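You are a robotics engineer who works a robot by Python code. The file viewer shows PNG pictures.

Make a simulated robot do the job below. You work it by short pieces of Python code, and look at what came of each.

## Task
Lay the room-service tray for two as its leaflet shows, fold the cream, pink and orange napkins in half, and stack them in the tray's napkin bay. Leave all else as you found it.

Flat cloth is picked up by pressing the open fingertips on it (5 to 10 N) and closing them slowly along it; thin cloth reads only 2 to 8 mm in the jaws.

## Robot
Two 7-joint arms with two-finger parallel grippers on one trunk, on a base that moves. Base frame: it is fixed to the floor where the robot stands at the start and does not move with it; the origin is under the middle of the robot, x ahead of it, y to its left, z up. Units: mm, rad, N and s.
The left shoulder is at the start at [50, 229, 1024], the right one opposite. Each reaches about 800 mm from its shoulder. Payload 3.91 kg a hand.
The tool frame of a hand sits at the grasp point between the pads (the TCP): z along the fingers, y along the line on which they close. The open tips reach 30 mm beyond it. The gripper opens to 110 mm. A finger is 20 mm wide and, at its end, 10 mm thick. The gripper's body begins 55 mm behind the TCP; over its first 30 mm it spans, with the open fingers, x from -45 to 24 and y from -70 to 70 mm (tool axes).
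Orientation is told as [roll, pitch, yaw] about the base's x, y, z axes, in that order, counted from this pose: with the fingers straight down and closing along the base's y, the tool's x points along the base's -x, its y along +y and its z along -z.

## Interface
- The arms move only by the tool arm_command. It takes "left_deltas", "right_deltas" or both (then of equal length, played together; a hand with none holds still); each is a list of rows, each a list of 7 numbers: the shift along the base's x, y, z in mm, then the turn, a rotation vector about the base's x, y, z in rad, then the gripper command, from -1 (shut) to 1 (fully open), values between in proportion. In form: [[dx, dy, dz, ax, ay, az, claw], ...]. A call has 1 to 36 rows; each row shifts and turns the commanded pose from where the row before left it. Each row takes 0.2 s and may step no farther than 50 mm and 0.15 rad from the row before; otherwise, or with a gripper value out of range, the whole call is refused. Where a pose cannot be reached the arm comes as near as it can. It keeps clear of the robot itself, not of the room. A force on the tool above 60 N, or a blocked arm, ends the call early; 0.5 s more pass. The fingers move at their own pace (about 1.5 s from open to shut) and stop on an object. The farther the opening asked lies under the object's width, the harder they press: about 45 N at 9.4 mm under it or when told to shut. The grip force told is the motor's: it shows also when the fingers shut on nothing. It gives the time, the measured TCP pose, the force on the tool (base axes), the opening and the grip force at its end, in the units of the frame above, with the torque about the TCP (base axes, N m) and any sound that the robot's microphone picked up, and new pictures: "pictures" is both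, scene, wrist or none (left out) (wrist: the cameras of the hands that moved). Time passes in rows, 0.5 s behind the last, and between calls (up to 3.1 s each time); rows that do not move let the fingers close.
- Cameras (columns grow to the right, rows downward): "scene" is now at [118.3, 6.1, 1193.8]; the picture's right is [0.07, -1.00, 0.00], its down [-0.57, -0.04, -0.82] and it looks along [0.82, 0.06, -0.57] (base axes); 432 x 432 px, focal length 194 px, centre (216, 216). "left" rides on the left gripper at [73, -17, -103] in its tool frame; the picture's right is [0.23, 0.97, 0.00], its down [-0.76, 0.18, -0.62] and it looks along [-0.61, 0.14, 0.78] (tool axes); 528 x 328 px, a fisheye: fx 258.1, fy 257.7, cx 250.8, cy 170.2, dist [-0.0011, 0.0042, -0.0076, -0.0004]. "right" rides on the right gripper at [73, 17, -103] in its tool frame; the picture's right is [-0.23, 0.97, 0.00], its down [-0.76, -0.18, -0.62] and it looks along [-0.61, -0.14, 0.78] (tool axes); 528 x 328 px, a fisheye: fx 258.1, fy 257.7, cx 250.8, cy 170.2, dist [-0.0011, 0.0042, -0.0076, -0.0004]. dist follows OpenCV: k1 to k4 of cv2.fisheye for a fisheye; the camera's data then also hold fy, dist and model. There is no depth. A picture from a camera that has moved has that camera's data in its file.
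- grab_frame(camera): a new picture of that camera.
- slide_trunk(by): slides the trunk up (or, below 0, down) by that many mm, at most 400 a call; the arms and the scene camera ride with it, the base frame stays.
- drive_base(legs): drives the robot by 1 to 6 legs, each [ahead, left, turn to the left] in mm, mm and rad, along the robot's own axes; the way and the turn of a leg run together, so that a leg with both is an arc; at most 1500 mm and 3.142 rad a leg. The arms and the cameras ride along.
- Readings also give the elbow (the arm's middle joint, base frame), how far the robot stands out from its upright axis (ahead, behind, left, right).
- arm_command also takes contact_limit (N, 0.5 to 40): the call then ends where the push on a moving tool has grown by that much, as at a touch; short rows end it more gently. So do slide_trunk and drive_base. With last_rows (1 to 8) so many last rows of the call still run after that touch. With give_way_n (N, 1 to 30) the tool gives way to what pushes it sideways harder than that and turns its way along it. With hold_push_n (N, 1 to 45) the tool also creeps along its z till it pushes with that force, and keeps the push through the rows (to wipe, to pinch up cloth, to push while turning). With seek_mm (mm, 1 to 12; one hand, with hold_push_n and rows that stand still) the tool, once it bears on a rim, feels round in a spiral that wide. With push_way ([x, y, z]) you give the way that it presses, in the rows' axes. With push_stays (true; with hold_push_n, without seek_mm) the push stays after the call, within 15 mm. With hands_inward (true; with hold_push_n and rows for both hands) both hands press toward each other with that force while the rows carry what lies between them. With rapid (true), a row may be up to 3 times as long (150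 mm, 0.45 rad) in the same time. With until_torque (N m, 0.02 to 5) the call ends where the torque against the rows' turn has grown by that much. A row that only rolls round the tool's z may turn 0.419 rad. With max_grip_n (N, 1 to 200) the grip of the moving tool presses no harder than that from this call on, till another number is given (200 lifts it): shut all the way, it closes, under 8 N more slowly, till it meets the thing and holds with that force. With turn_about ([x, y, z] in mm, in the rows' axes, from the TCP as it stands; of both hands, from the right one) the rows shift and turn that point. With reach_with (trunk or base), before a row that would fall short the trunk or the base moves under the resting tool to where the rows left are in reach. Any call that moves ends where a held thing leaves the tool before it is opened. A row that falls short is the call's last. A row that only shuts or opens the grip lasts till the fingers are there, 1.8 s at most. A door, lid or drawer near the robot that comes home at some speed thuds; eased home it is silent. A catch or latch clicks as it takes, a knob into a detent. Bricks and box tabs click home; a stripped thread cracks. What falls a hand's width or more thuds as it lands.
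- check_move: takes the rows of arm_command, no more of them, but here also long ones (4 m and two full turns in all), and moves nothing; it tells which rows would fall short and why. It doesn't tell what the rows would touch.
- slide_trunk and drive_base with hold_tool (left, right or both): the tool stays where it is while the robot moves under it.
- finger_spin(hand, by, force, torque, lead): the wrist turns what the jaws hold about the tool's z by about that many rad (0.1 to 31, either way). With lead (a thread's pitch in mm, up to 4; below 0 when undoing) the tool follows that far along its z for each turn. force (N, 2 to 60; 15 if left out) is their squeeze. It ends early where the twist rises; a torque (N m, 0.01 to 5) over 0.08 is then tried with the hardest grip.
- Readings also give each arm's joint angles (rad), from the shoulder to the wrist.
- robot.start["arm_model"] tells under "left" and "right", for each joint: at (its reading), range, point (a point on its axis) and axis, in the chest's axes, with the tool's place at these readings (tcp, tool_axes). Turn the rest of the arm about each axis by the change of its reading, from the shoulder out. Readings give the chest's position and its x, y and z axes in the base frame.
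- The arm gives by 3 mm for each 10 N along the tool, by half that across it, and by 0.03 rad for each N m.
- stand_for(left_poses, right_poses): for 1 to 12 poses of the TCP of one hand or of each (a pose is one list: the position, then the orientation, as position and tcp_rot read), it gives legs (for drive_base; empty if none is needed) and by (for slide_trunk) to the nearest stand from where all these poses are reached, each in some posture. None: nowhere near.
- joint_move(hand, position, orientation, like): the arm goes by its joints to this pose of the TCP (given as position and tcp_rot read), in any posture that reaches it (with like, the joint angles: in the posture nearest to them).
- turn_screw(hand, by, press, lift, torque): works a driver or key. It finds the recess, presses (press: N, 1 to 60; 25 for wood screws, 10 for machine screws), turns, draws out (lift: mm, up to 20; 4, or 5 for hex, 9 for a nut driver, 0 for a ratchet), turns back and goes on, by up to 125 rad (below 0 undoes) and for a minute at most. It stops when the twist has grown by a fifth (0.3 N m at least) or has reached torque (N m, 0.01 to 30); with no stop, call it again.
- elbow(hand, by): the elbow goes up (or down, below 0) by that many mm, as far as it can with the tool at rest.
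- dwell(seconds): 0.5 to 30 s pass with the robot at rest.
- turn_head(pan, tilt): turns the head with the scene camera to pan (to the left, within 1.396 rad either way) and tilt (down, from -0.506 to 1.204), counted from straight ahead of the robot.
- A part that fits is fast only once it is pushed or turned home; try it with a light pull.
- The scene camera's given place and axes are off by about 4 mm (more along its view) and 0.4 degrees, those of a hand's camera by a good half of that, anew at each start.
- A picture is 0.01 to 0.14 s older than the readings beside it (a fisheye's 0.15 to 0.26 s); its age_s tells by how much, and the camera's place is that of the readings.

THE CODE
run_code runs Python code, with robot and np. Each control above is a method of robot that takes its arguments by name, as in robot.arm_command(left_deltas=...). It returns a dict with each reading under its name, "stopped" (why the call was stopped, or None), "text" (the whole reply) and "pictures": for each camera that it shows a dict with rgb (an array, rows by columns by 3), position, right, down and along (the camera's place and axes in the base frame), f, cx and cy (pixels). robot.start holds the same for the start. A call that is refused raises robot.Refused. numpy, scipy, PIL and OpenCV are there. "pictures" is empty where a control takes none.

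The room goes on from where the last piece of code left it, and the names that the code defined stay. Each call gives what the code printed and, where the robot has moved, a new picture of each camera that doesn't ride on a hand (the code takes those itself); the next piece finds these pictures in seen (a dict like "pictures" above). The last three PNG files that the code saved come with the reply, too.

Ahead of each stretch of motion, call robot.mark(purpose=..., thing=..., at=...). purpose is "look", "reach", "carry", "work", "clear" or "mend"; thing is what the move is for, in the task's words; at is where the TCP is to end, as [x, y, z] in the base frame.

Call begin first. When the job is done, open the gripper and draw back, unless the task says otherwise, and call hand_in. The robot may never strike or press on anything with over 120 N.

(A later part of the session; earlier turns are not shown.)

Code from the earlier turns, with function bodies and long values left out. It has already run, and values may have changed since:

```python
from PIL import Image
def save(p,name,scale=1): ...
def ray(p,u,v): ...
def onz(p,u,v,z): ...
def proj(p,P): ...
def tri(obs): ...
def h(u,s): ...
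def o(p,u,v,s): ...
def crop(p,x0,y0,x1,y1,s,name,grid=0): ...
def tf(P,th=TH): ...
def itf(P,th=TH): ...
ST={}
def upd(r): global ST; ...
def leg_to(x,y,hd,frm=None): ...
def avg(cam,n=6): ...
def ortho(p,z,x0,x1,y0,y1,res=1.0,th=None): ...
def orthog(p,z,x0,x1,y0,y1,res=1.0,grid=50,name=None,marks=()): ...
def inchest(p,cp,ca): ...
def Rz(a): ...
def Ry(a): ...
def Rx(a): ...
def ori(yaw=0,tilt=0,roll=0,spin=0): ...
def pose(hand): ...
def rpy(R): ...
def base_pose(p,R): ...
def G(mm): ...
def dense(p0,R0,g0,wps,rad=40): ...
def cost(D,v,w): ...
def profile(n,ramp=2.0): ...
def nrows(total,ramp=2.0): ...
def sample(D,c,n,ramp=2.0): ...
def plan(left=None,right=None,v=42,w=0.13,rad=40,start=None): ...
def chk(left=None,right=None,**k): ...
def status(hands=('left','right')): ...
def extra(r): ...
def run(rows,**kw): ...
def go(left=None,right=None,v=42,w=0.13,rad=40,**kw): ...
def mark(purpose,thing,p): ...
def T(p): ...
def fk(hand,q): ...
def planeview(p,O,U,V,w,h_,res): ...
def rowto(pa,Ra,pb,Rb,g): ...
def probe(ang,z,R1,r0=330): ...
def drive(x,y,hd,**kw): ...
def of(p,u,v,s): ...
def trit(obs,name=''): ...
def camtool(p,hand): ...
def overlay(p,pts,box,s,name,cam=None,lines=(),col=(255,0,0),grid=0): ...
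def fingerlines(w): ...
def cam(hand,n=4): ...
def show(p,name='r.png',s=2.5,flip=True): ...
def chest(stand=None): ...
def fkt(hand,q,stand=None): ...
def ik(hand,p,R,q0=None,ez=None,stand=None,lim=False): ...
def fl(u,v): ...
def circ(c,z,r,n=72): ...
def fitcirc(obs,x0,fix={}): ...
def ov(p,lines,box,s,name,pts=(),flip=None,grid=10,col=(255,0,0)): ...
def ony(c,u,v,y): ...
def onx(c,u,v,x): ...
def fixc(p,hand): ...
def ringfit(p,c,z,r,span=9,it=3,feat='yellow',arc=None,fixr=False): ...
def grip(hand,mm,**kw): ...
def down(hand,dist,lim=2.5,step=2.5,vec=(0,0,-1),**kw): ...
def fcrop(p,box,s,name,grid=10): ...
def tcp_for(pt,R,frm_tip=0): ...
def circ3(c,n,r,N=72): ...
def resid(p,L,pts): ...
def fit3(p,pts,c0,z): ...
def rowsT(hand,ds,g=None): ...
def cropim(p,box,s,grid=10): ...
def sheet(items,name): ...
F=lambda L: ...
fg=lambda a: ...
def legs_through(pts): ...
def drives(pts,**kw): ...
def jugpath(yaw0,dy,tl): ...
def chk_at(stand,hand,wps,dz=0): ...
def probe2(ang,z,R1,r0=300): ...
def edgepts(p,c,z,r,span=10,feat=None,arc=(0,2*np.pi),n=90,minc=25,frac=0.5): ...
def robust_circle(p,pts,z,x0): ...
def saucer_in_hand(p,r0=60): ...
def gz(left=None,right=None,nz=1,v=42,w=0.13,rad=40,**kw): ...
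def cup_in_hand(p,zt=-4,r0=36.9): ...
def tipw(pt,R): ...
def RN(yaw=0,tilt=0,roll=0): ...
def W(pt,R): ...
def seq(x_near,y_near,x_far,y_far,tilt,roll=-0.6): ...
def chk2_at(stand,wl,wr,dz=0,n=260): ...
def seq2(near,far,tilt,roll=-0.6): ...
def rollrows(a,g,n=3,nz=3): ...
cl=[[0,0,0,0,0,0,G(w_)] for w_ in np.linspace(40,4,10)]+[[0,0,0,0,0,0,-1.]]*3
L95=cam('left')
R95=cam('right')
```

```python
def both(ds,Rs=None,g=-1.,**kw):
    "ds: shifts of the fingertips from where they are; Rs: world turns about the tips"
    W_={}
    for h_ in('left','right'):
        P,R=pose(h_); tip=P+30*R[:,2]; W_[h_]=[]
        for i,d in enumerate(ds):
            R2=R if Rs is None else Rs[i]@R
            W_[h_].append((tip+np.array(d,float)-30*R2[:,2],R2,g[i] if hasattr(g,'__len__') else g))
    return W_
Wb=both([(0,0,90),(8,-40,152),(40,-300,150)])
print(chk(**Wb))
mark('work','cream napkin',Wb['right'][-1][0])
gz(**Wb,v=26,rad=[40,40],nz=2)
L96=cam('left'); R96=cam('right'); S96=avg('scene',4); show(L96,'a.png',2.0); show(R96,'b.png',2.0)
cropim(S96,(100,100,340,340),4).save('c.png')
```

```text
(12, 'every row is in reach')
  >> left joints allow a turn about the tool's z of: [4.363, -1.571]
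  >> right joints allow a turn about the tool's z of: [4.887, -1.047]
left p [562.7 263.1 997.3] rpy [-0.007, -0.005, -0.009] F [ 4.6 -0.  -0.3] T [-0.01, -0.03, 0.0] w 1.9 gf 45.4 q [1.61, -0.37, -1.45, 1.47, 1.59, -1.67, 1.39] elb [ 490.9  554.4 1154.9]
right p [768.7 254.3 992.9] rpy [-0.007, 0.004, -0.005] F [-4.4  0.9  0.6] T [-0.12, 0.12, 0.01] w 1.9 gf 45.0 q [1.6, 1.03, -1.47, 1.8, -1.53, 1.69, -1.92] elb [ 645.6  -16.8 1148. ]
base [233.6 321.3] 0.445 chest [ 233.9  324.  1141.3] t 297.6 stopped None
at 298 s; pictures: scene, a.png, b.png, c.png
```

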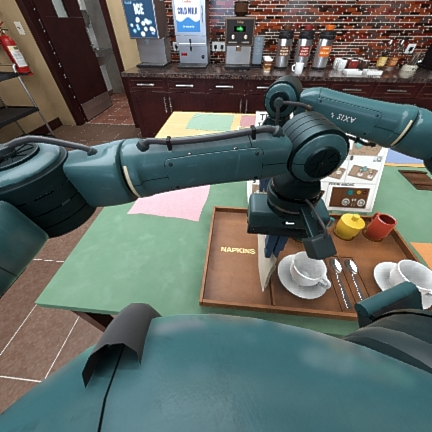

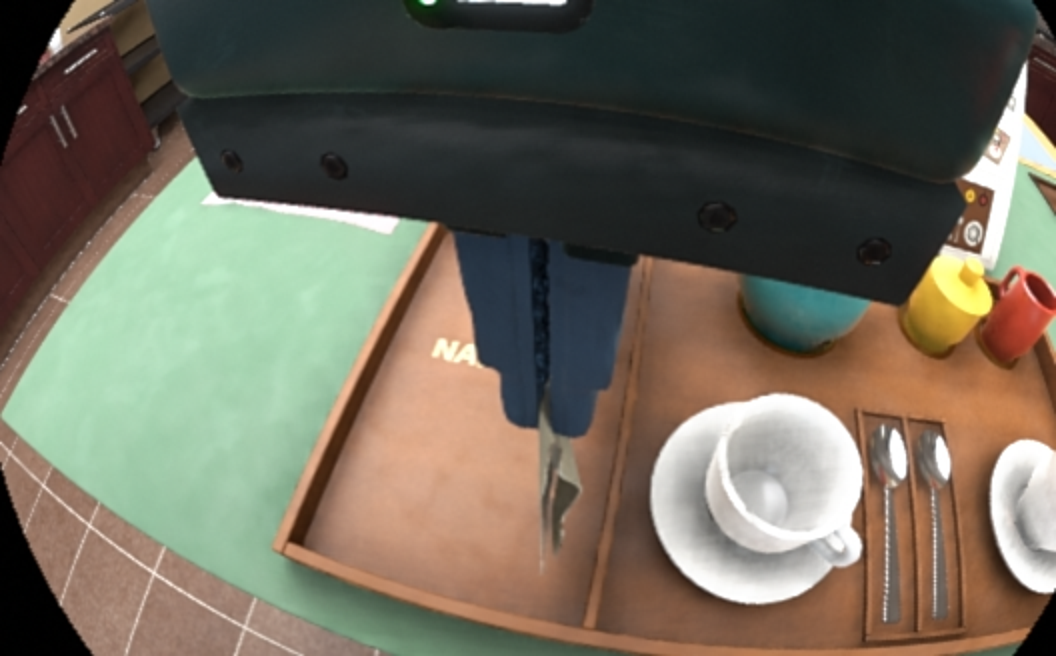

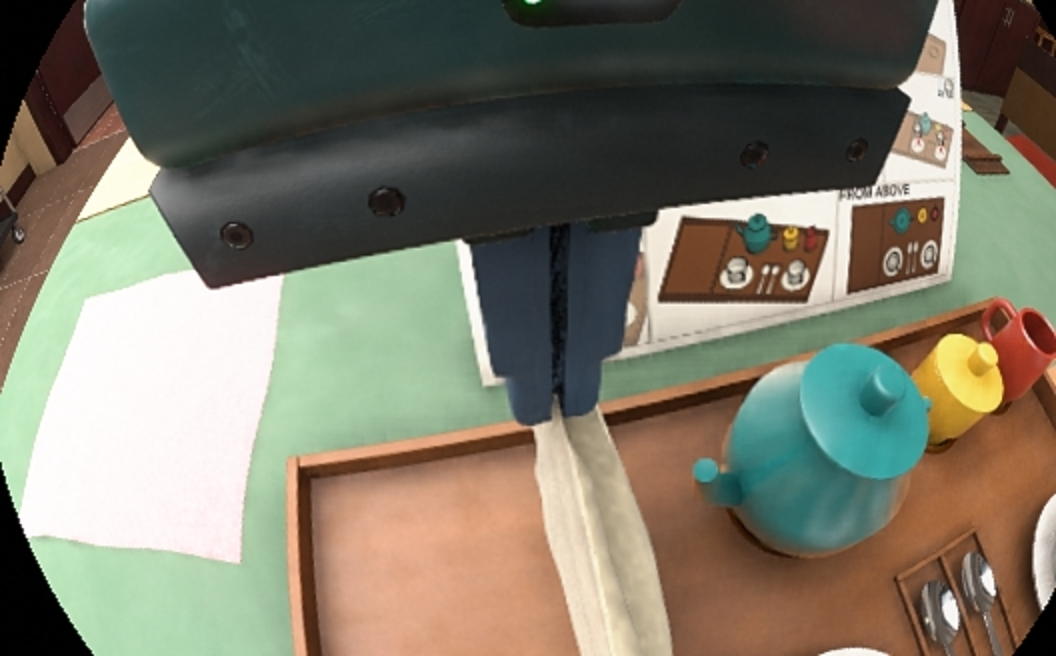

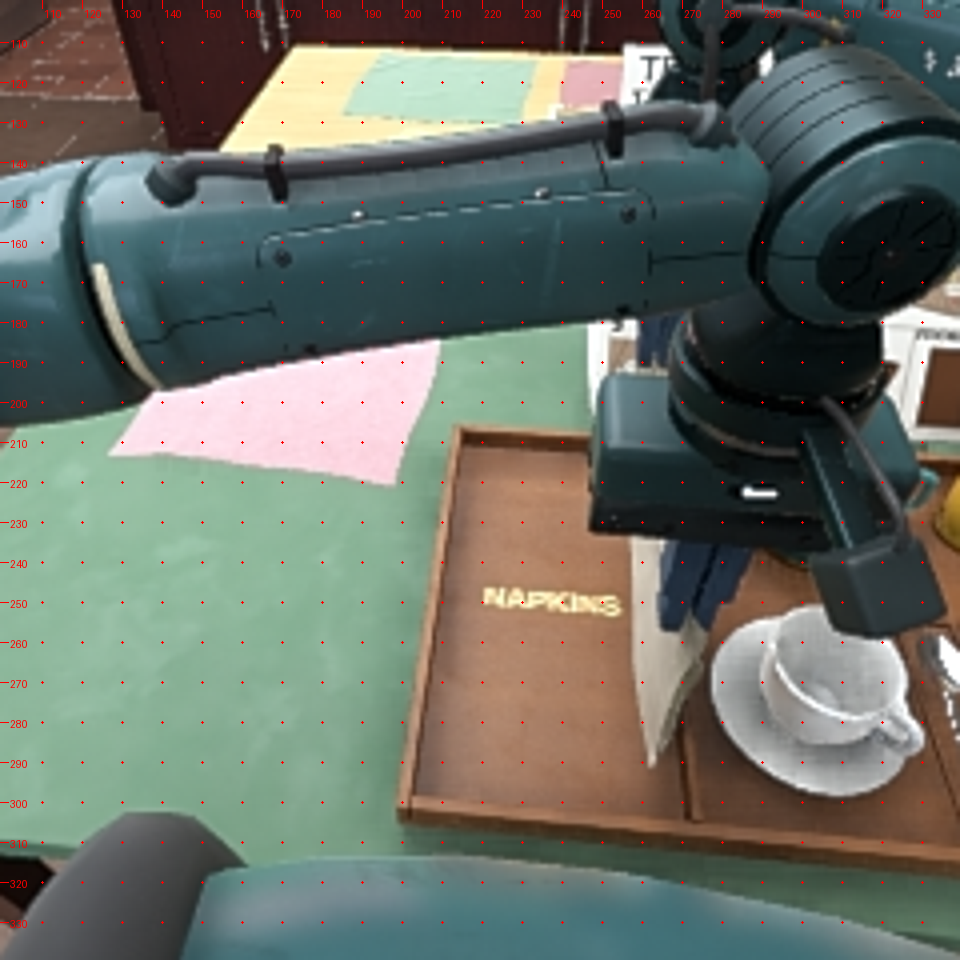

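```python
sheet([orthog(L96,824,480,700,200,420,res=0.4,grid=20),orthog(R96,822,660,880,190,410,res=0.4,grid=20)],'b.png')
print(tf(np.array(L96['position'])),tf(np.array(R96['position'])))
```

```text
[ 490.3  248.1 1098.9] [ 694.7  271.  1095.1]
at 298 s; pictures: b.png
```

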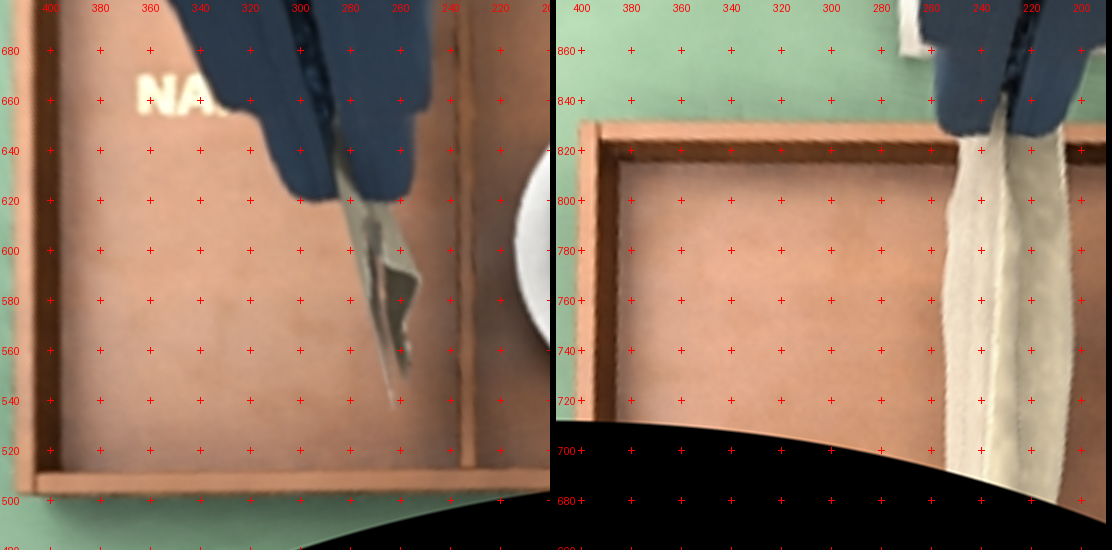

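```python
def laydown(h0,dy0,hend=16,slack=2.5,roll=-0.7,dx=0):
    "h0: tips above the floor now; dy0: shift so that tips stand 132.7 from the left wall"
    ds=[(dx,dy0-6,108+hend-16-h0),(dx,dy0+10,93+hend-16-h0),(dx,dy0+55,55+hend-16-h0),(dx,dy0+92,hend-h0)]
    W_=both(ds,[Rx(roll*f) for f in(0.14,0.3,0.65,1)])
    for h_,s in(('left',slack),('right',-slack)): W_[h_]=[(p+[s,0,0],R,g) for p,R,g in W_[h_]]
    return W_
Wb=laydown(142,0)
print(chk(**Wb)); print(Wb['left'][-1][0],Wb['right'][-1][0])
```

```text
(8, 'every row is in reach')
[565.2 374.4 864.1] [766.2 365.6 859.7]
at 298 s; pictures: scene
```

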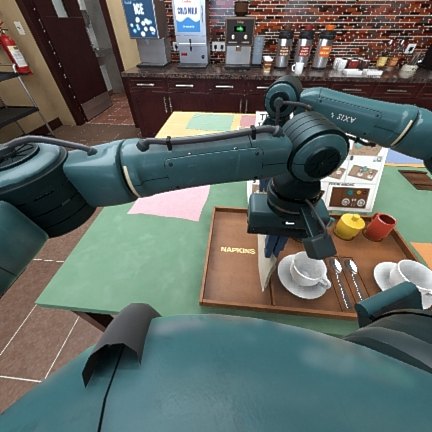

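```python
mark('carry','cream napkin',Wb['right'][-1][0])
gz(**Wb,v=14,w=0.07,rad=12,nz=1)
L97=cam('left'); R97=cam('right'); S97=avg('scene',4); show(L97,'a.png',2.0); show(R97,'b.png',2.0)
cropim(S97,(100,100,340,340),4).save('c.png')
```

```text
>> left joints allow a turn about the tool's z of: [3.84, -2.094]
  >> right joints allow a turn about the tool's z of: [4.712, -1.047]
left p [564.3 374.5 863.2] rpy [-0.706, -0.007, -0.005] F [ 0.2 -1.3  0.8] T [0.24, 0.01, -0.01] w 1.9 gf 44.9 q [1.07, 0.33, -1.45, 1.8, 1.52, -1.05, 0.87] elb [ 383.7  738.2 1000.9]
right p [767.4 366.  859.1] rpy [-0.711, -0.002, -0.004] F [-0.2  0.5  0.2] T [0.02, 0.06, 0.03] w 1.9 gf 44.7 q [1.51, 0.21, -1.99, 1.08, -1.59, 1.85, -1.83] elb [ 672.6  229.2 1119. ]
base [233.6 321.3] 0.445 chest [ 233.6  324.1 1143.7] t 301.8 stopped None
at 302 s; pictures: scene, a.png, b.png, c.png
```

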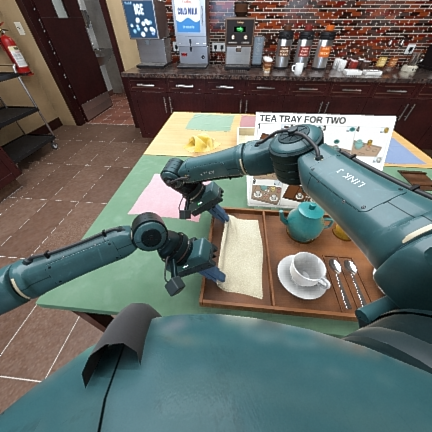

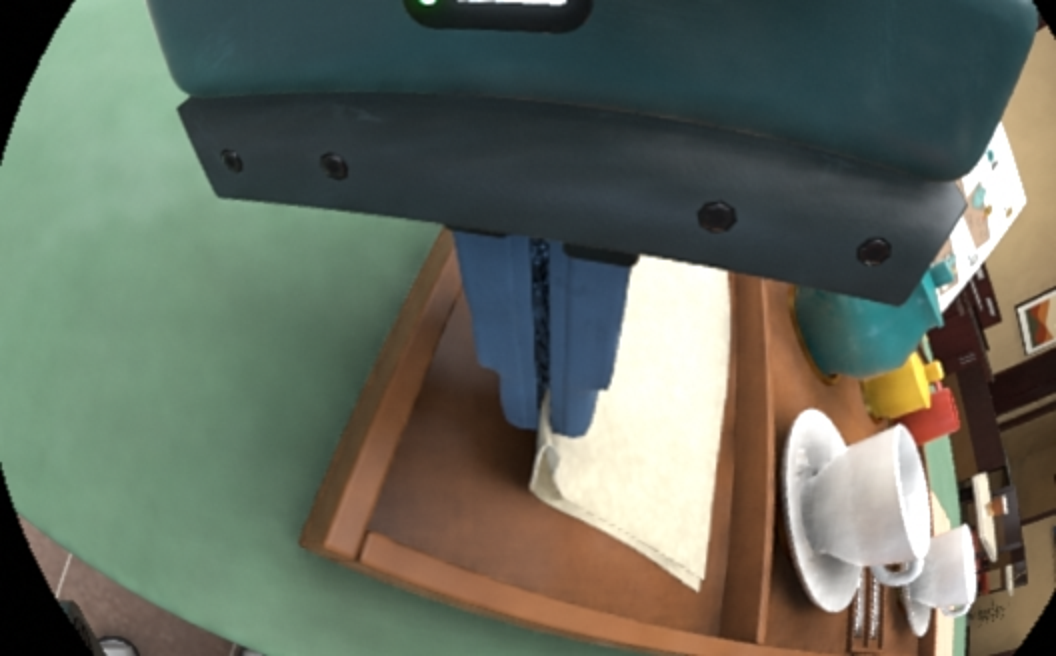

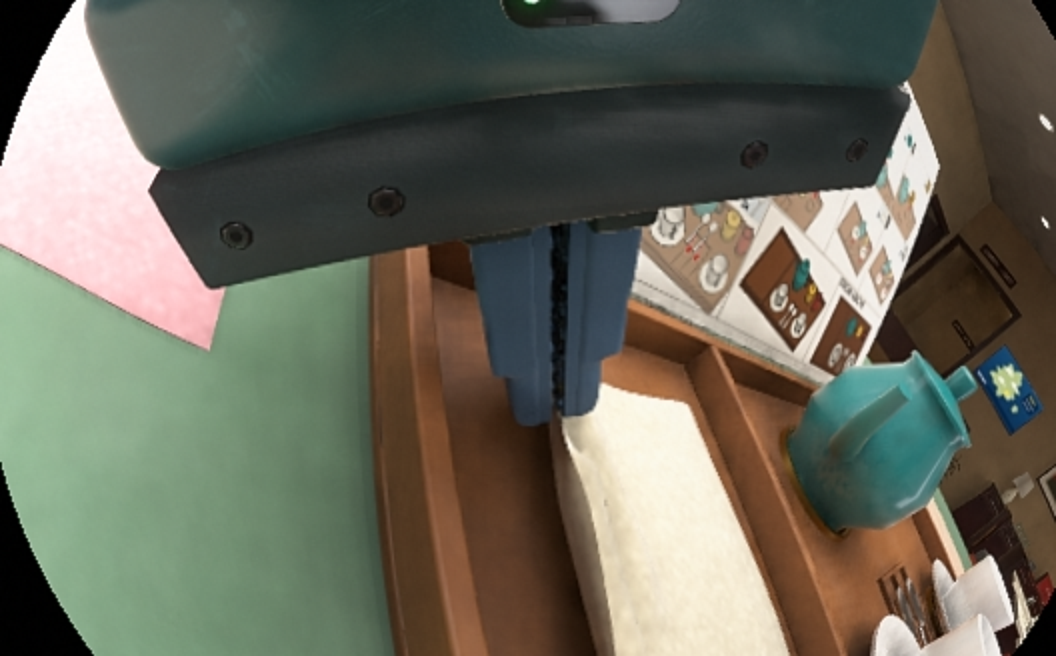

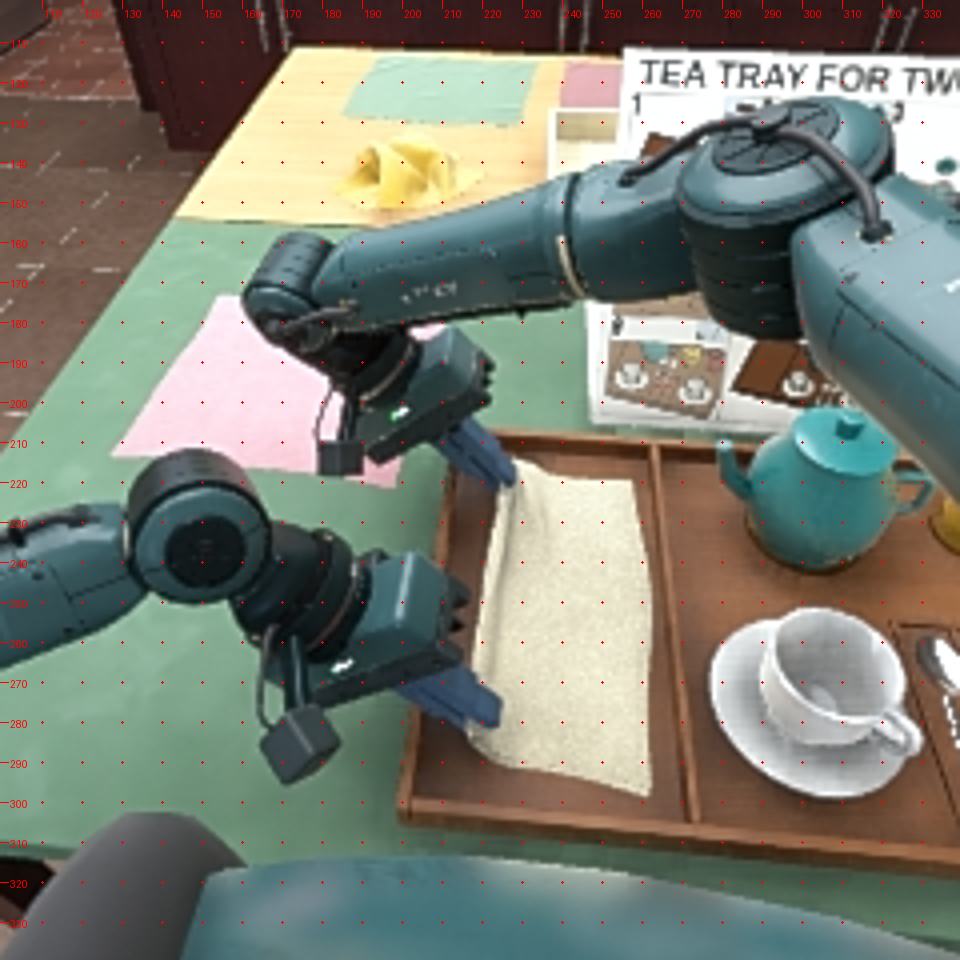

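```python
def release(thing):
    mark('clear',thing,pose('right')[0]+[0,40,40])
    z=[[0,0,0,0,0,0,G(13)]]*3
    run({'left_deltas':z,'right_deltas':z}); status()
    W_=both([(0,27,26),(0,42,48)],None,g=[G(13),G(20)])
    go(**W_,v=9,rad=10)
release('cream napkin')
L98=cam('left'); R98=cam('right'); S98=avg('scene',4); show(L98,'a.png',2.0); show(R98,'b.png',2.0)
orthog(S98,832,490,850,200,430,res=0.45,grid=20,name='c.png')
```

```text
>> left joints allow a turn about the tool's z of: [3.84, -2.094]
  >> right joints allow a turn about the tool's z of: [4.712, -1.047]
left p [564.3 374.4 863.2] rpy [-0.705, -0.007, -0.007] F [-0.  -1.3  0.8] T [0.21, 0.01, -0.01] w 13.0 gf 0.1 q [1.07, 0.33, -1.45, 1.8, 1.52, -1.05, 0.87] elb [ 383.7  738.2 1000.9]
right p [767.4 365.9 859.1] rpy [-0.708, -0.002, -0.003] F [-0.   0.8  0.5] T [-0.02, 0.05, 0.04] w 13.0 gf 0.0 q [1.51, 0.21, -1.99, 1.08, -1.59, 1.85, -1.83] elb [ 672.6  229.2 1119. ]
base [233.6 321.3] 0.445 chest [ 233.6  324.1 1143.7] t 302.8 stopped None
  >> left joints allow a turn about the tool's z of: [3.84, -2.094]
  >> right joints allow a turn about the tool's z of: [4.887, -1.047]
left p [564.6 416.7 911.6] rpy [-0.705, -0.01, -0.005] F [ 0.3 -1.2  0.4] T [0.16, 0.04, -0.03] w 19.8 gf 0.2 q [1.14, 0.44, -1.36, 1.88, 1.64, -1.14, 0.85] elb [ 370.7  767.6 1025.2]
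right p [767.4 408.6 907.5] rpy [-0.708, -0.002, -0.005] F [ 0.3  0.6 -0.2] T [-0.07, 0.09, 0.01] w 19.8 gf 0.2 q [1.6, 0.07, -2.01, 0.94, -1.49, 1.92, -1.89] elb [ 660.   267.5 1144.1]
base [233.6 321.3] 0.445 chest [ 233.6  323.8 1142.5] t 305.2 stopped None
at 305 s; pictures: scene, a.png, b.png, c.png
```

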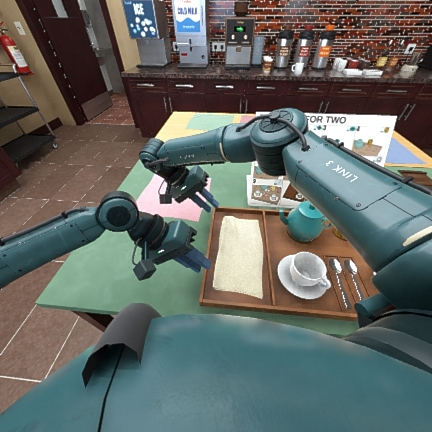

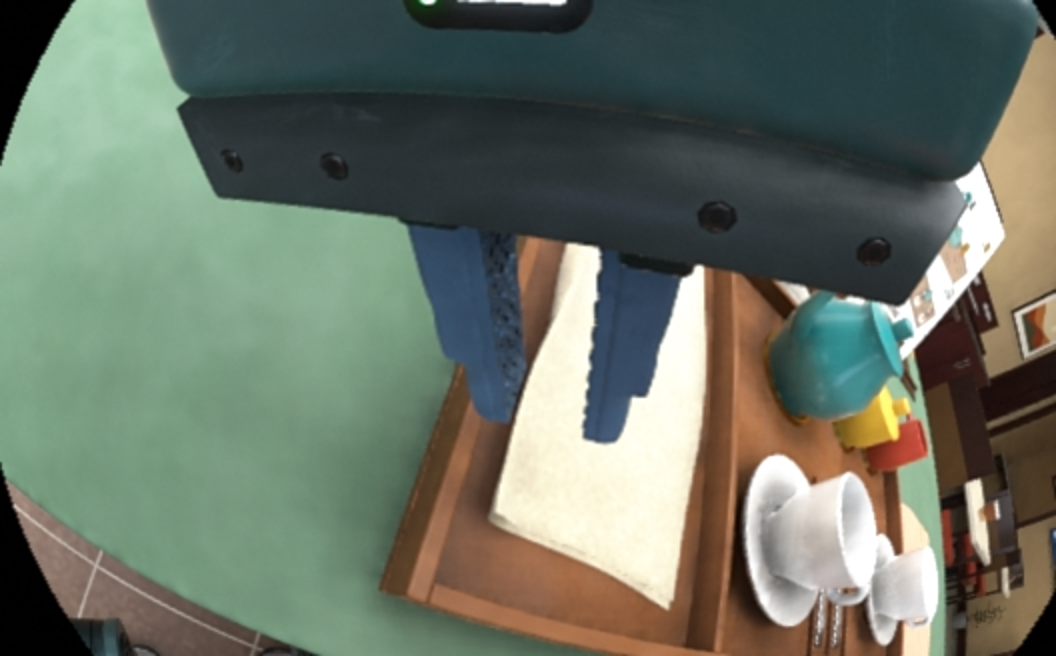

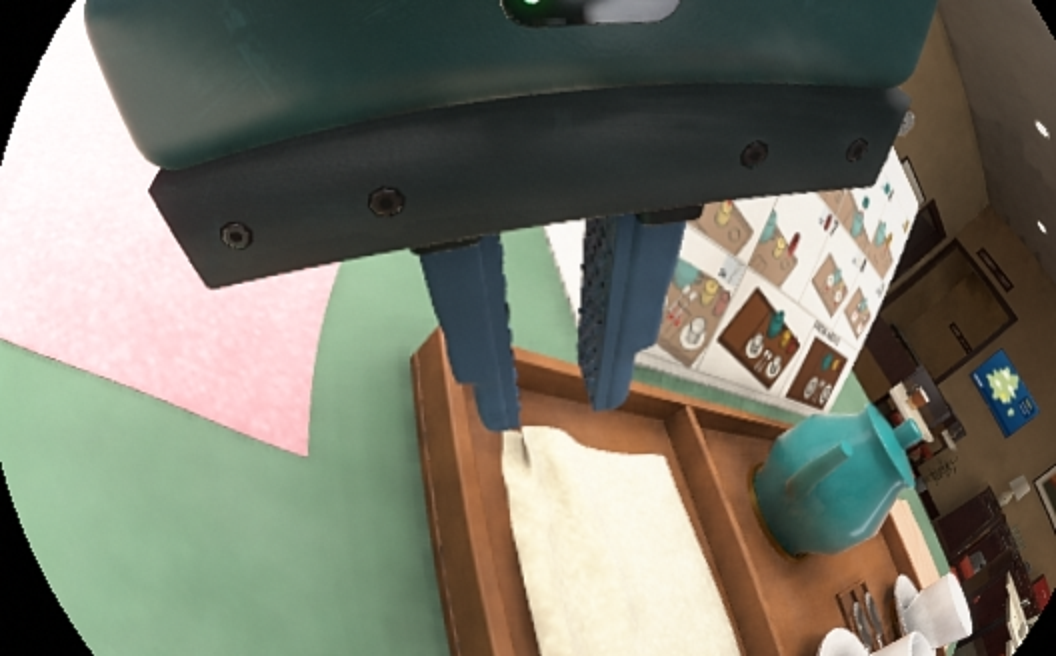

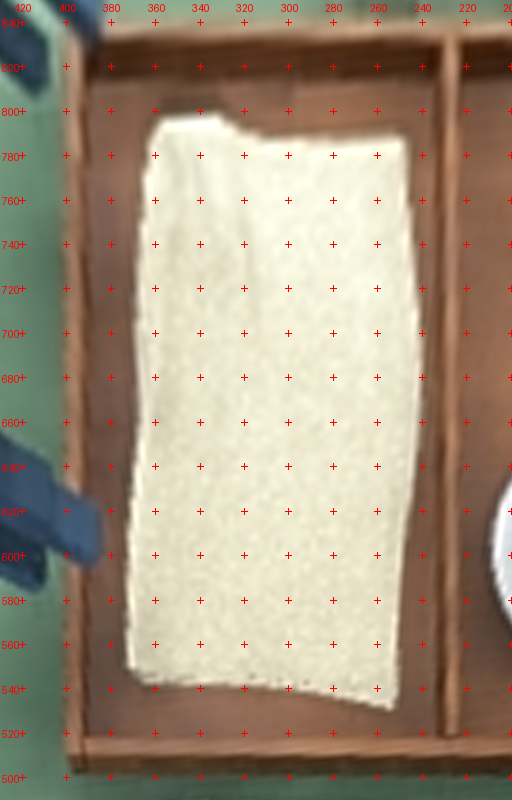

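```python
def zoom(p,box,s,flip=True,gain=None):
    a=p['rgb'][::-1,::-1] if flip else p['rgb']; a=a[box[1]:box[3],box[0]:box[2]].astype(float)
    if gain: a=np.clip((a-gain[0])*255/(gain[1]-gain[0]),0,255)
    return Image.fromarray(a.astype(np.uint8)).resize((int(a.shape[1]*s),int(a.shape[0]*s)),Image.BICUBIC)
R98b=cam('right',8); L98b=cam('left',8)
sheet([zoom(R98b,(230,195,380,328),5,gain=(120,255)),zoom(L98b,(230,200,360,320),5,gain=(120,255))],'a.png')
sheet([orthog(R98b,824,700,830,220,400,res=0.3,grid=20),orthog(L98b,826,510,640,220,400,res=0.3,grid=20)],'b.png')
print(tf(np.array(R98b['position'])),tf(np.array(S98['position'])))
```

```text
[693.1 487.4 974.1] [ 341.3  344.1 1295.8]
at 305 s; pictures: a.png, b.png
```

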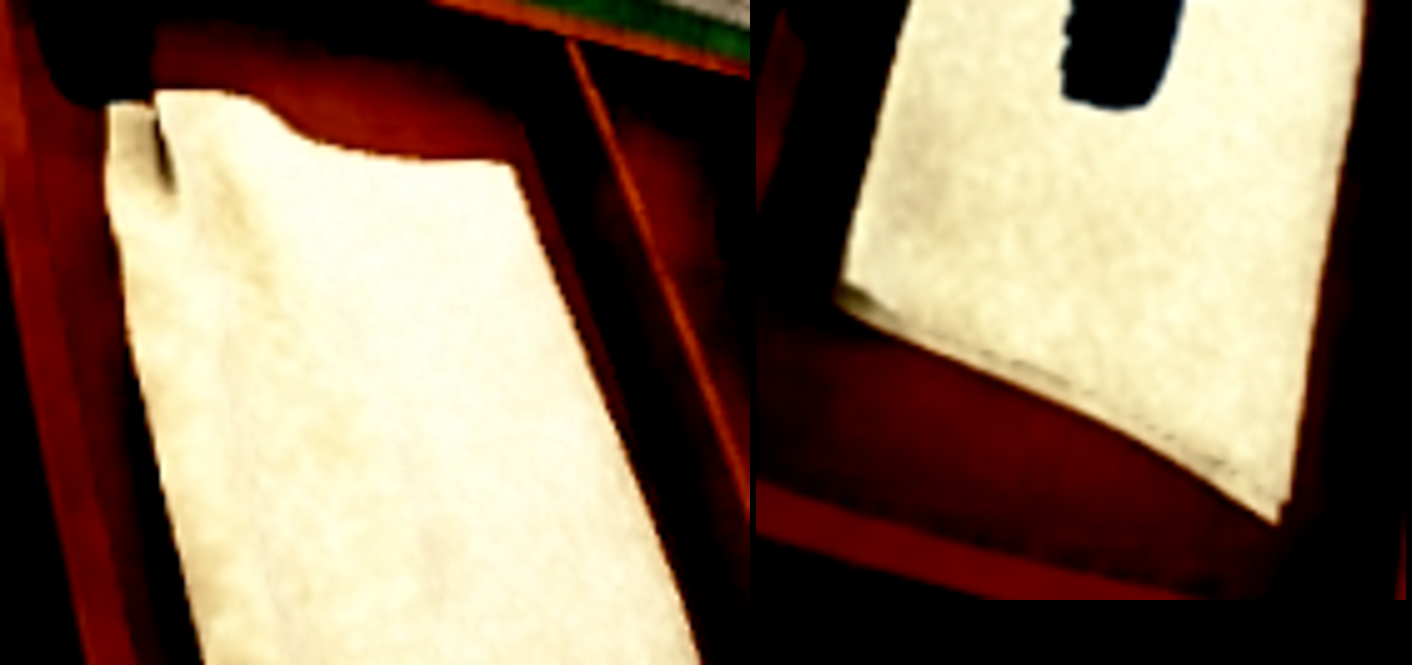

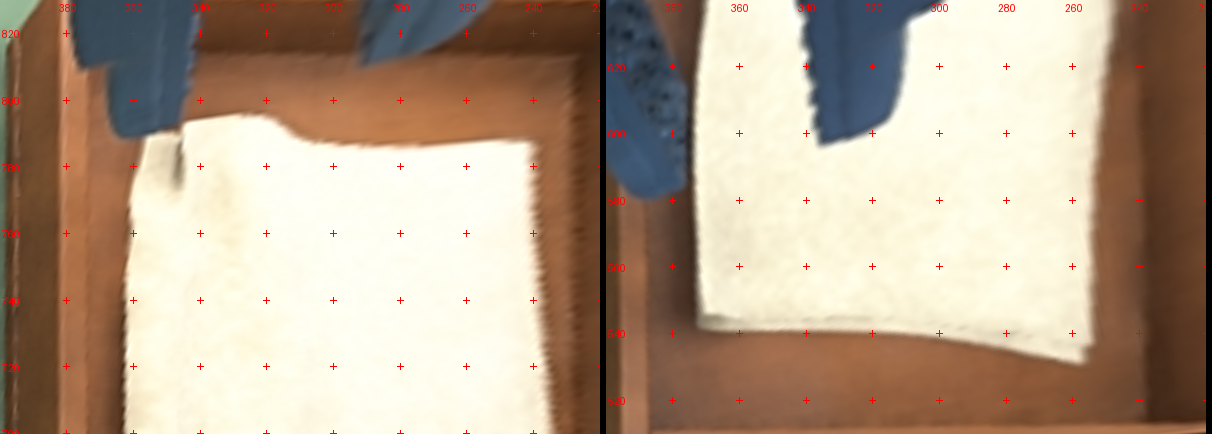

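```python
s=seq(801,564,1003,551,0.27); print(chk2_at((257,470,0.5),s['left'][:3],s['right'][:3],n=200))
mark('reach','pink napkin',[995,551,846])
drive(257,470,0.5)
S99=avg('scene',6)
orthog(S99,823,460,1080,200,760,res=0.7,grid=50,name='b.png')
```

```text
every row is in reach
left p [580.4 583.8 911.3] rpy [-0.705, -0.01, 0.046] F [-0.  -1.1  0.3] T [0.14, 0.01, 0.01] w 19.8 gf 0.1 q [1.14, 0.44, -1.36, 1.88, 1.64, -1.14, 0.85] elb [ 368.8  925.1 1025. ]
right p [783.3 585.6 907.4] rpy [-0.709, -0.002, 0.046] F [0.1 0.7 0.3] T [-0.04, 0.08, 0.03] w 19.8 gf 0.1 q [1.6, 0.07, -2.01, 0.94, -1.49, 1.92, -1.89] elb [ 682.5  439.3 1144. ]
base [256.1 474.9] 0.494 chest [ 254.4  474.2 1142.3] t 307.0 stopped None
at 307 s; pictures: scene, b.png
```

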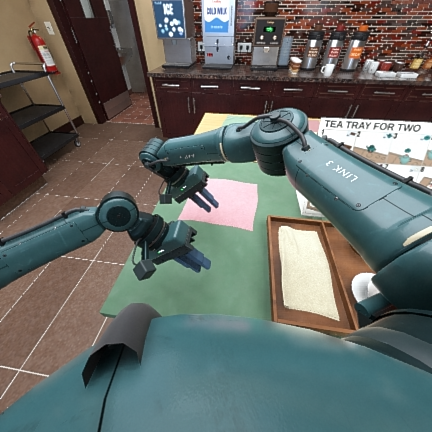

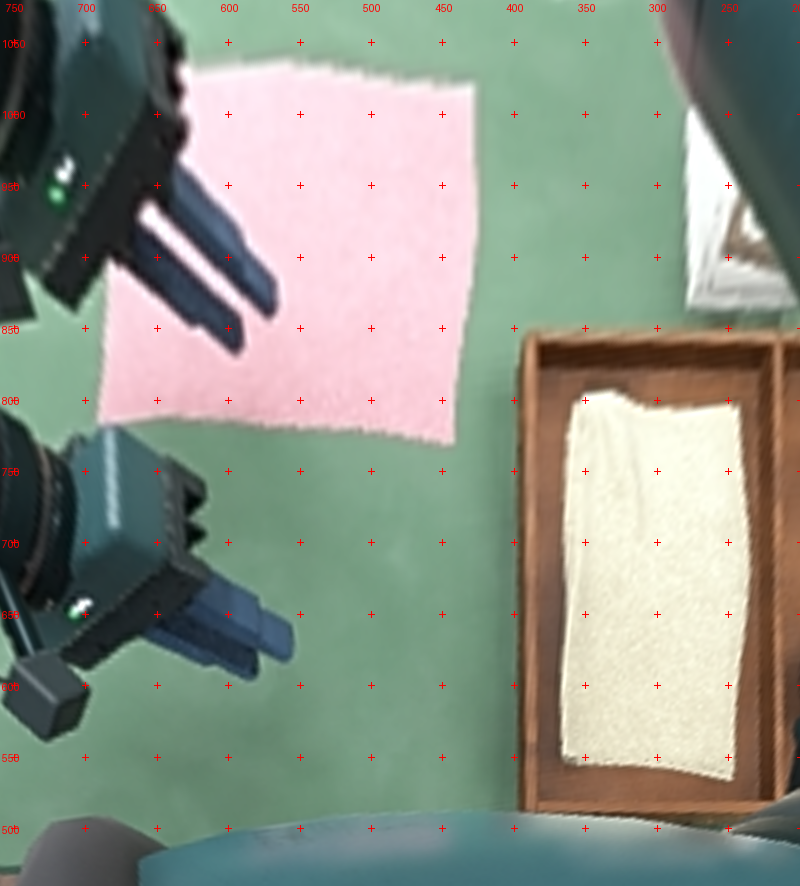

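```python
for tl in (0.2,0.25,0.3):
    R0=RN(-0.06,tl,-0.004)
    wl=[(tcp_for((803,568,865),R0),R0,G(40)),(tcp_for((803,568,818),R0),R0,G(40)),(tcp_for((803,568,920),R0),R0,G(40))]
    wr=[(tcp_for((1012,549,865),R0),R0,G(40)),(tcp_for((1012,549,816),R0),R0,G(40)),(tcp_for((1012,549,920),R0),R0,G(40))]
    print(tl,chk(left=wl,right=wr)[1][:250])
```

```text
0.2 right hand would fall short: row 7, 8 (row 7: the arm is stretched; short by 6.0 mm and 0.017 rad; no clear posture reaches the last pose from here; it does with the base 100.0 mm ahead and 0.0 to the left; it does with the tool turned by [0.489, -0.
0.25 right hand would fall short: row 8 (row 8: the arm is stretched; short by 4.0 mm and 0.0 rad; another posture of the arm reaches the last pose; with reach_with the robot looks for a place from which the rows are in reach)
0.3 every row is in reach
at 307 s; pictures: scene
```

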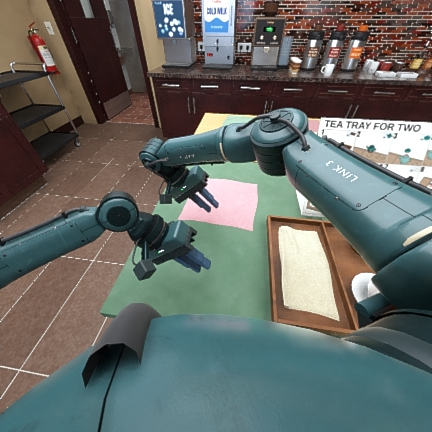

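```python
RL0=RN(-0.06,0.25,-0.004); RR0=RN(-0.06,0.3,-0.005)
wl=[(tcp_for((700,568,890),RL0),RN(-0.03,0.18,-0.2),G(40)),(tcp_for((803,568,860),RL0),RL0,G(42))]
wr=[(tcp_for((905,558,888),RR0),RN(-0.03,0.2,-0.2),G(40)),(tcp_for((1012,549,858),RR0),RR0,G(42))]
print(chk(left=wl,right=wr))
gz(left=wl,right=wr,v=38,rad=50,nz=2)
L100=cam('left'); R100=cam('right')
sheet([orthog(L100,820,740,920,410,720,res=0.45,grid=20),orthog(R100,818,900,1080,400,710,res=0.45,grid=20)],'b.png')
print(tf(np.array(L100['position'])),tf(np.array(R100['position'])))
```

```text
(9, 'every row is in reach')
  >> left joints allow a turn about the tool's z of: [3.491, -2.443]
  >> right joints allow a turn about the tool's z of: [5.236, -0.524]
left p [794.8 569.8 889.3] rpy [-0.004, -0.248, -0.059] F [ 0.4 -0.2  0.3] T [0.03, 0.06, 0.0] w 43.0 gf 0.1 q [1.42, -0.32, -1.59, 0.81, 1.31, -1.28, 0.6] elb [ 496.2  734.3 1098.6]
right p [1003.9  550.   886.9] rpy [-0.005, -0.304, -0.056] F [-0.4  0.5  0.1] T [-0.07, -0.05, -0.02] w 42.9 gf 0.0 q [1.5, 0.27, -1.81, 0.46, -1.59, 1.18, -2.35] elb [ 703.8  384.4 1117. ]
base [256.1 475.4] 0.494 chest [ 254.6  475.  1142.6] t 309.6 stopped None
[699.4 559.1 970.6] [903.3 572.3 962.2]
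at 310 s; pictures: scene, b.png
```

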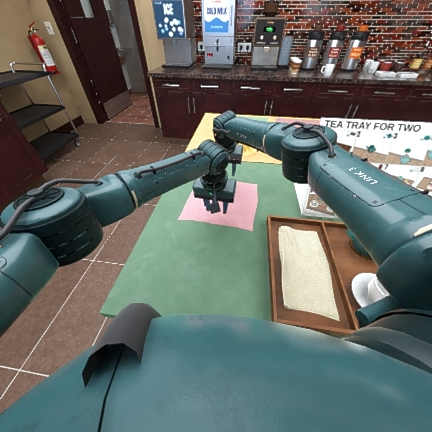

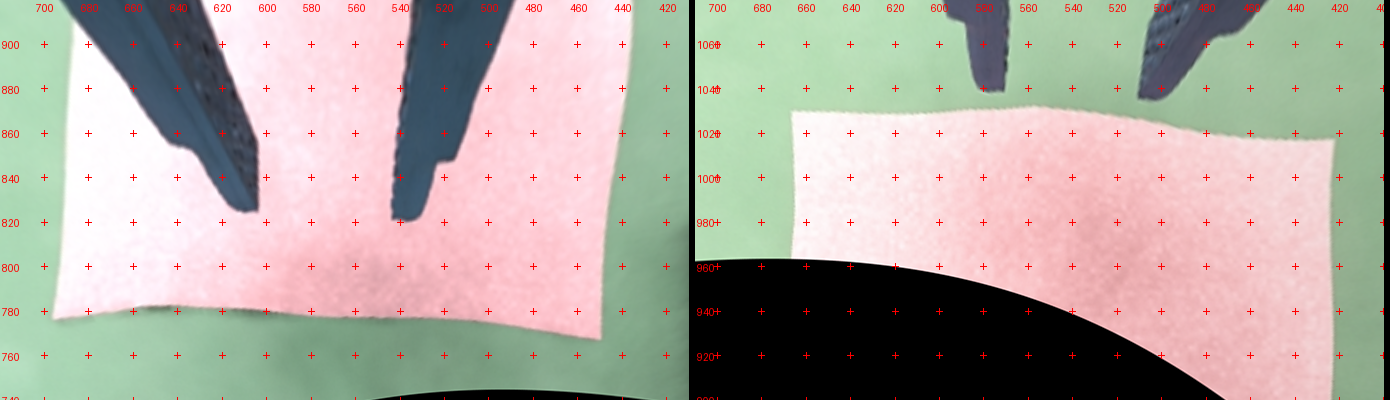

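```python
pl_=tcp_for((803.5,571.3,829),RL0); pr_=tcp_for((1009.5,546.2,826),RR0)
print(chk(left=[(pl_,RL0,G(42)),(pl_+RL0[:,2]*14,RL0,G(42))],right=[(pr_,RR0,G(42)),(pr_+RR0[:,2]*14,RR0,G(42))]))
go(left=[(pl_,RL0,G(42))],right=[(pr_,RR0,G(42))],v=20)
T0={h_:(tf(np.array(ST[h_+'_contact_force'])),tf(np.array(ST[h_+'_wrist_torque']))) for h_ in('left','right')}
def bal():
    for h_ in('left','right'):
        F=tf(np.array(ST[h_+'_contact_force']))-T0[h_][0]; Tq=tf(np.array(ST[h_+'_wrist_torque']))-T0[h_][1]
        print(h_,'F',F,'load at y',round(float((Tq[0]-0.03*F[1])/max(F[2],0.1)*1000),1))
z=[[0,0,0,0,0,0,G(42)]]*8
mark('work','pink napkin',pr_-[0,0,7])
r=run({'left_deltas':z,'right_deltas':z},hold_push_n=8); status(); bal()
```

```text
(3, 'every row is in reach')
  >> left joints allow a turn about the tool's z of: [3.491, -2.443]
  >> right joints allow a turn about the tool's z of: [5.236, -0.524]
left p [796.6 571.4 858.2] rpy [-0.004, -0.248, -0.059] F [ 0.7 -0.   0.5] T [0.02, 0.1, 0.01] w 43.0 gf 0.1 q [1.36, -0.34, -1.61, 0.75, 1.28, -1.23, 0.57] elb [ 493.4  726.3 1082. ]
right p [999.9 547.6 854.8] rpy [-0.007, -0.295, -0.064] F [-0.1  0.6  0.6] T [-0.08, -0.0, -0.02] w 42.9 gf 0.0 q [1.45, 0.25, -1.81, 0.42, -1.59, 1.14, -2.35] elb [ 700.6  389.5 1099.1]
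base [256.2 475.3] 0.494 chest [ 254.6  474.9 1142.6] t 311.0 stopped None
  >> left joints allow a turn about the tool's z of: [3.491, -2.443]
  >> right joints allow a turn about the tool's z of: [5.585, -0.524]
left p [798.9 570.4 849.9] rpy [-0.005, -0.251, -0.059] F [-0.6 -0.   7.7] T [-0.03, 0.18, -0.03] w 40.3 gf 1.9 q [1.34, -0.36, -1.61, 0.69, 1.28, -1.22, 0.54] elb [ 492.8  718.8 1078.1]
right p [1003.1  547.5  847.4] rpy [-0.007, -0.298, -0.064] F [-1.4 -1.1  7.9] T [-0.08, 0.05, 0.01] w 40.2 gf 1.7 q [1.41, 0.18, -1.79, 0.27, -1.57, 1.12, -2.44] elb [ 692.   409.6 1089.1]
base [256.2 475.3] 0.494 chest [ 252.8  474.9 1142.7] t 312.7 stopped None
left F [-1.3 -0.   7.2] load at y -6.6
right F [-1.2 -1.7  7.3] load at y 6.6
at 313 s; pictures: scene
```

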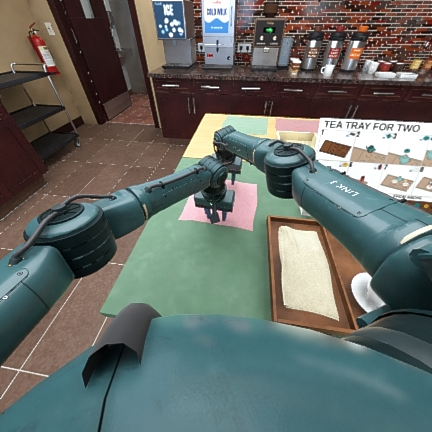

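```python
cl=[[0,0,0,0,0,0,G(w_)] for w_ in np.linspace(37,4,10)]+[[0,0,0,0,0,0,-1.]]*2
r=run({'left_deltas':cl,'right_deltas':cl},hold_push_n=8); status()
L101=cam('left'); R101=cam('right'); 
sheet([zoom(L101,(60,100,480,300),1.65),zoom(R101,(60,100,480,300),1.65)],'a.png')
sheet([orthog(L101,819,740,920,410,720,res=0.45,grid=20),orthog(R101,816,900,1080,400,710,res=0.45,grid=20)],'b.png')
```

```text
>> left joints allow a turn about the tool's z of: [3.491, -2.443]
  >> right joints allow a turn about the tool's z of: [5.411, -0.524]
  >> stopped in row 8 (right hand): the held thing left the tool; the commanded pose is now the measured one
STOPPED stopped in row 8 (right hand): the held thing left the tool; the commanded pose is now the measured one
left p [800.3 569.7 850.1] rpy [-0.007, -0.252, -0.054] F [-0.6  0.1  2. ] T [-0.0, 0.08, -0.01] w 11.5 gf 0.8 q [1.34, -0.36, -1.6, 0.69, 1.27, -1.22, 0.55] elb [ 493.5  717.5 1077. ]
right p [1004.8  548.2  847.7] rpy [-0.005, -0.297, -0.064] F [-0.2  0.8  1.4] T [-0.09, -0.01, -0.03] w 11.0 gf 0.0 q [1.41, 0.16, -1.79, 0.23, -1.56, 1.13, -2.45] elb [ 689.3  413.  1087.9]
base [256.2 475.3] 0.494 chest [ 253.8  474.9 1142.3] t 319.9 stopped stopped in row 8 (right hand): the held thing left the tool; the commanded pose is now the measured one
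at 320 s; pictures: scene, a.png, b.png
```

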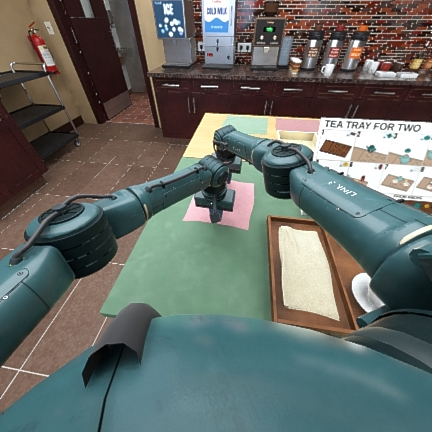

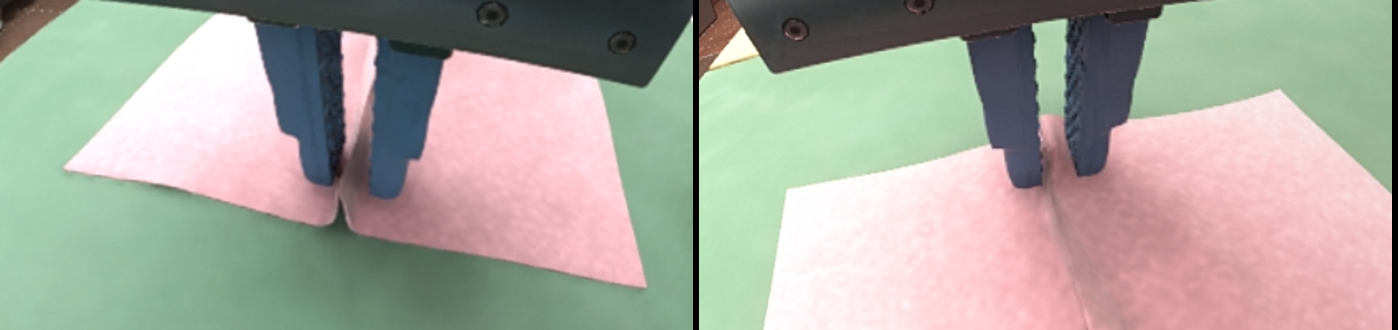

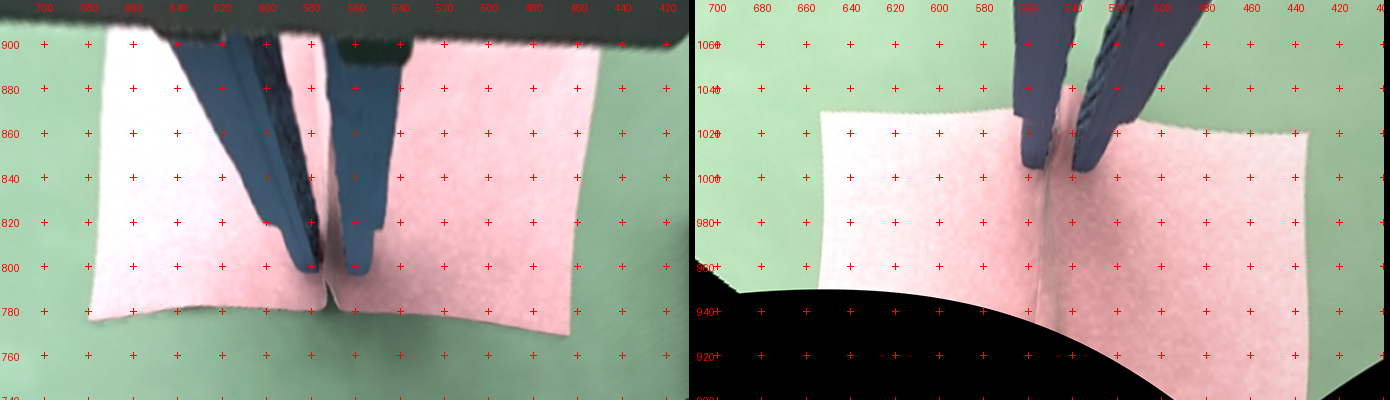

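```python
cl=[[0,0,0,0,0,0,-1.]]*3
r=run({'left_deltas':cl,'right_deltas':cl},hold_push_n=5); status()
L102=cam('left'); R102=cam('right'); 
sheet([zoom(L102,(160,130,380,280),3.1),zoom(R102,(160,130,380,280),3.1)],'a.png')
sheet([orthog(L102,819,740,920,410,720,res=0.45,grid=20),orthog(R102,816,900,1080,400,710,res=0.45,grid=20)],'b.png')
```

```text
>> left joints allow a turn about the tool's z of: [3.491, -2.443]
  >> right joints allow a turn about the tool's z of: [5.411, -0.524]
left p [800.8 570.  850. ] rpy [-0.005, -0.253, -0.054] F [0.2 0.6 6.3] T [0.03, 0.06, 0.0] w 2.1 gf 9.6 q [1.34, -0.36, -1.6, 0.68, 1.26, -1.22, 0.54] elb [ 492.8  716.6 1077.1]
right p [1004.8  547.6  847.7] rpy [-0.007, -0.298, -0.064] F [-0.8 -0.3  4.5] T [-0.17, 0.01, -0.05] w 2.6 gf 11.2 q [1.41, 0.15, -1.78, 0.21, -1.56, 1.13, -2.47] elb [ 688.3  415.9 1087. ]
base [256.2 475.3] 0.494 chest [ 253.4  474.8 1142.6] t 325.6 stopped None
at 326 s; pictures: scene, a.png, b.png
```

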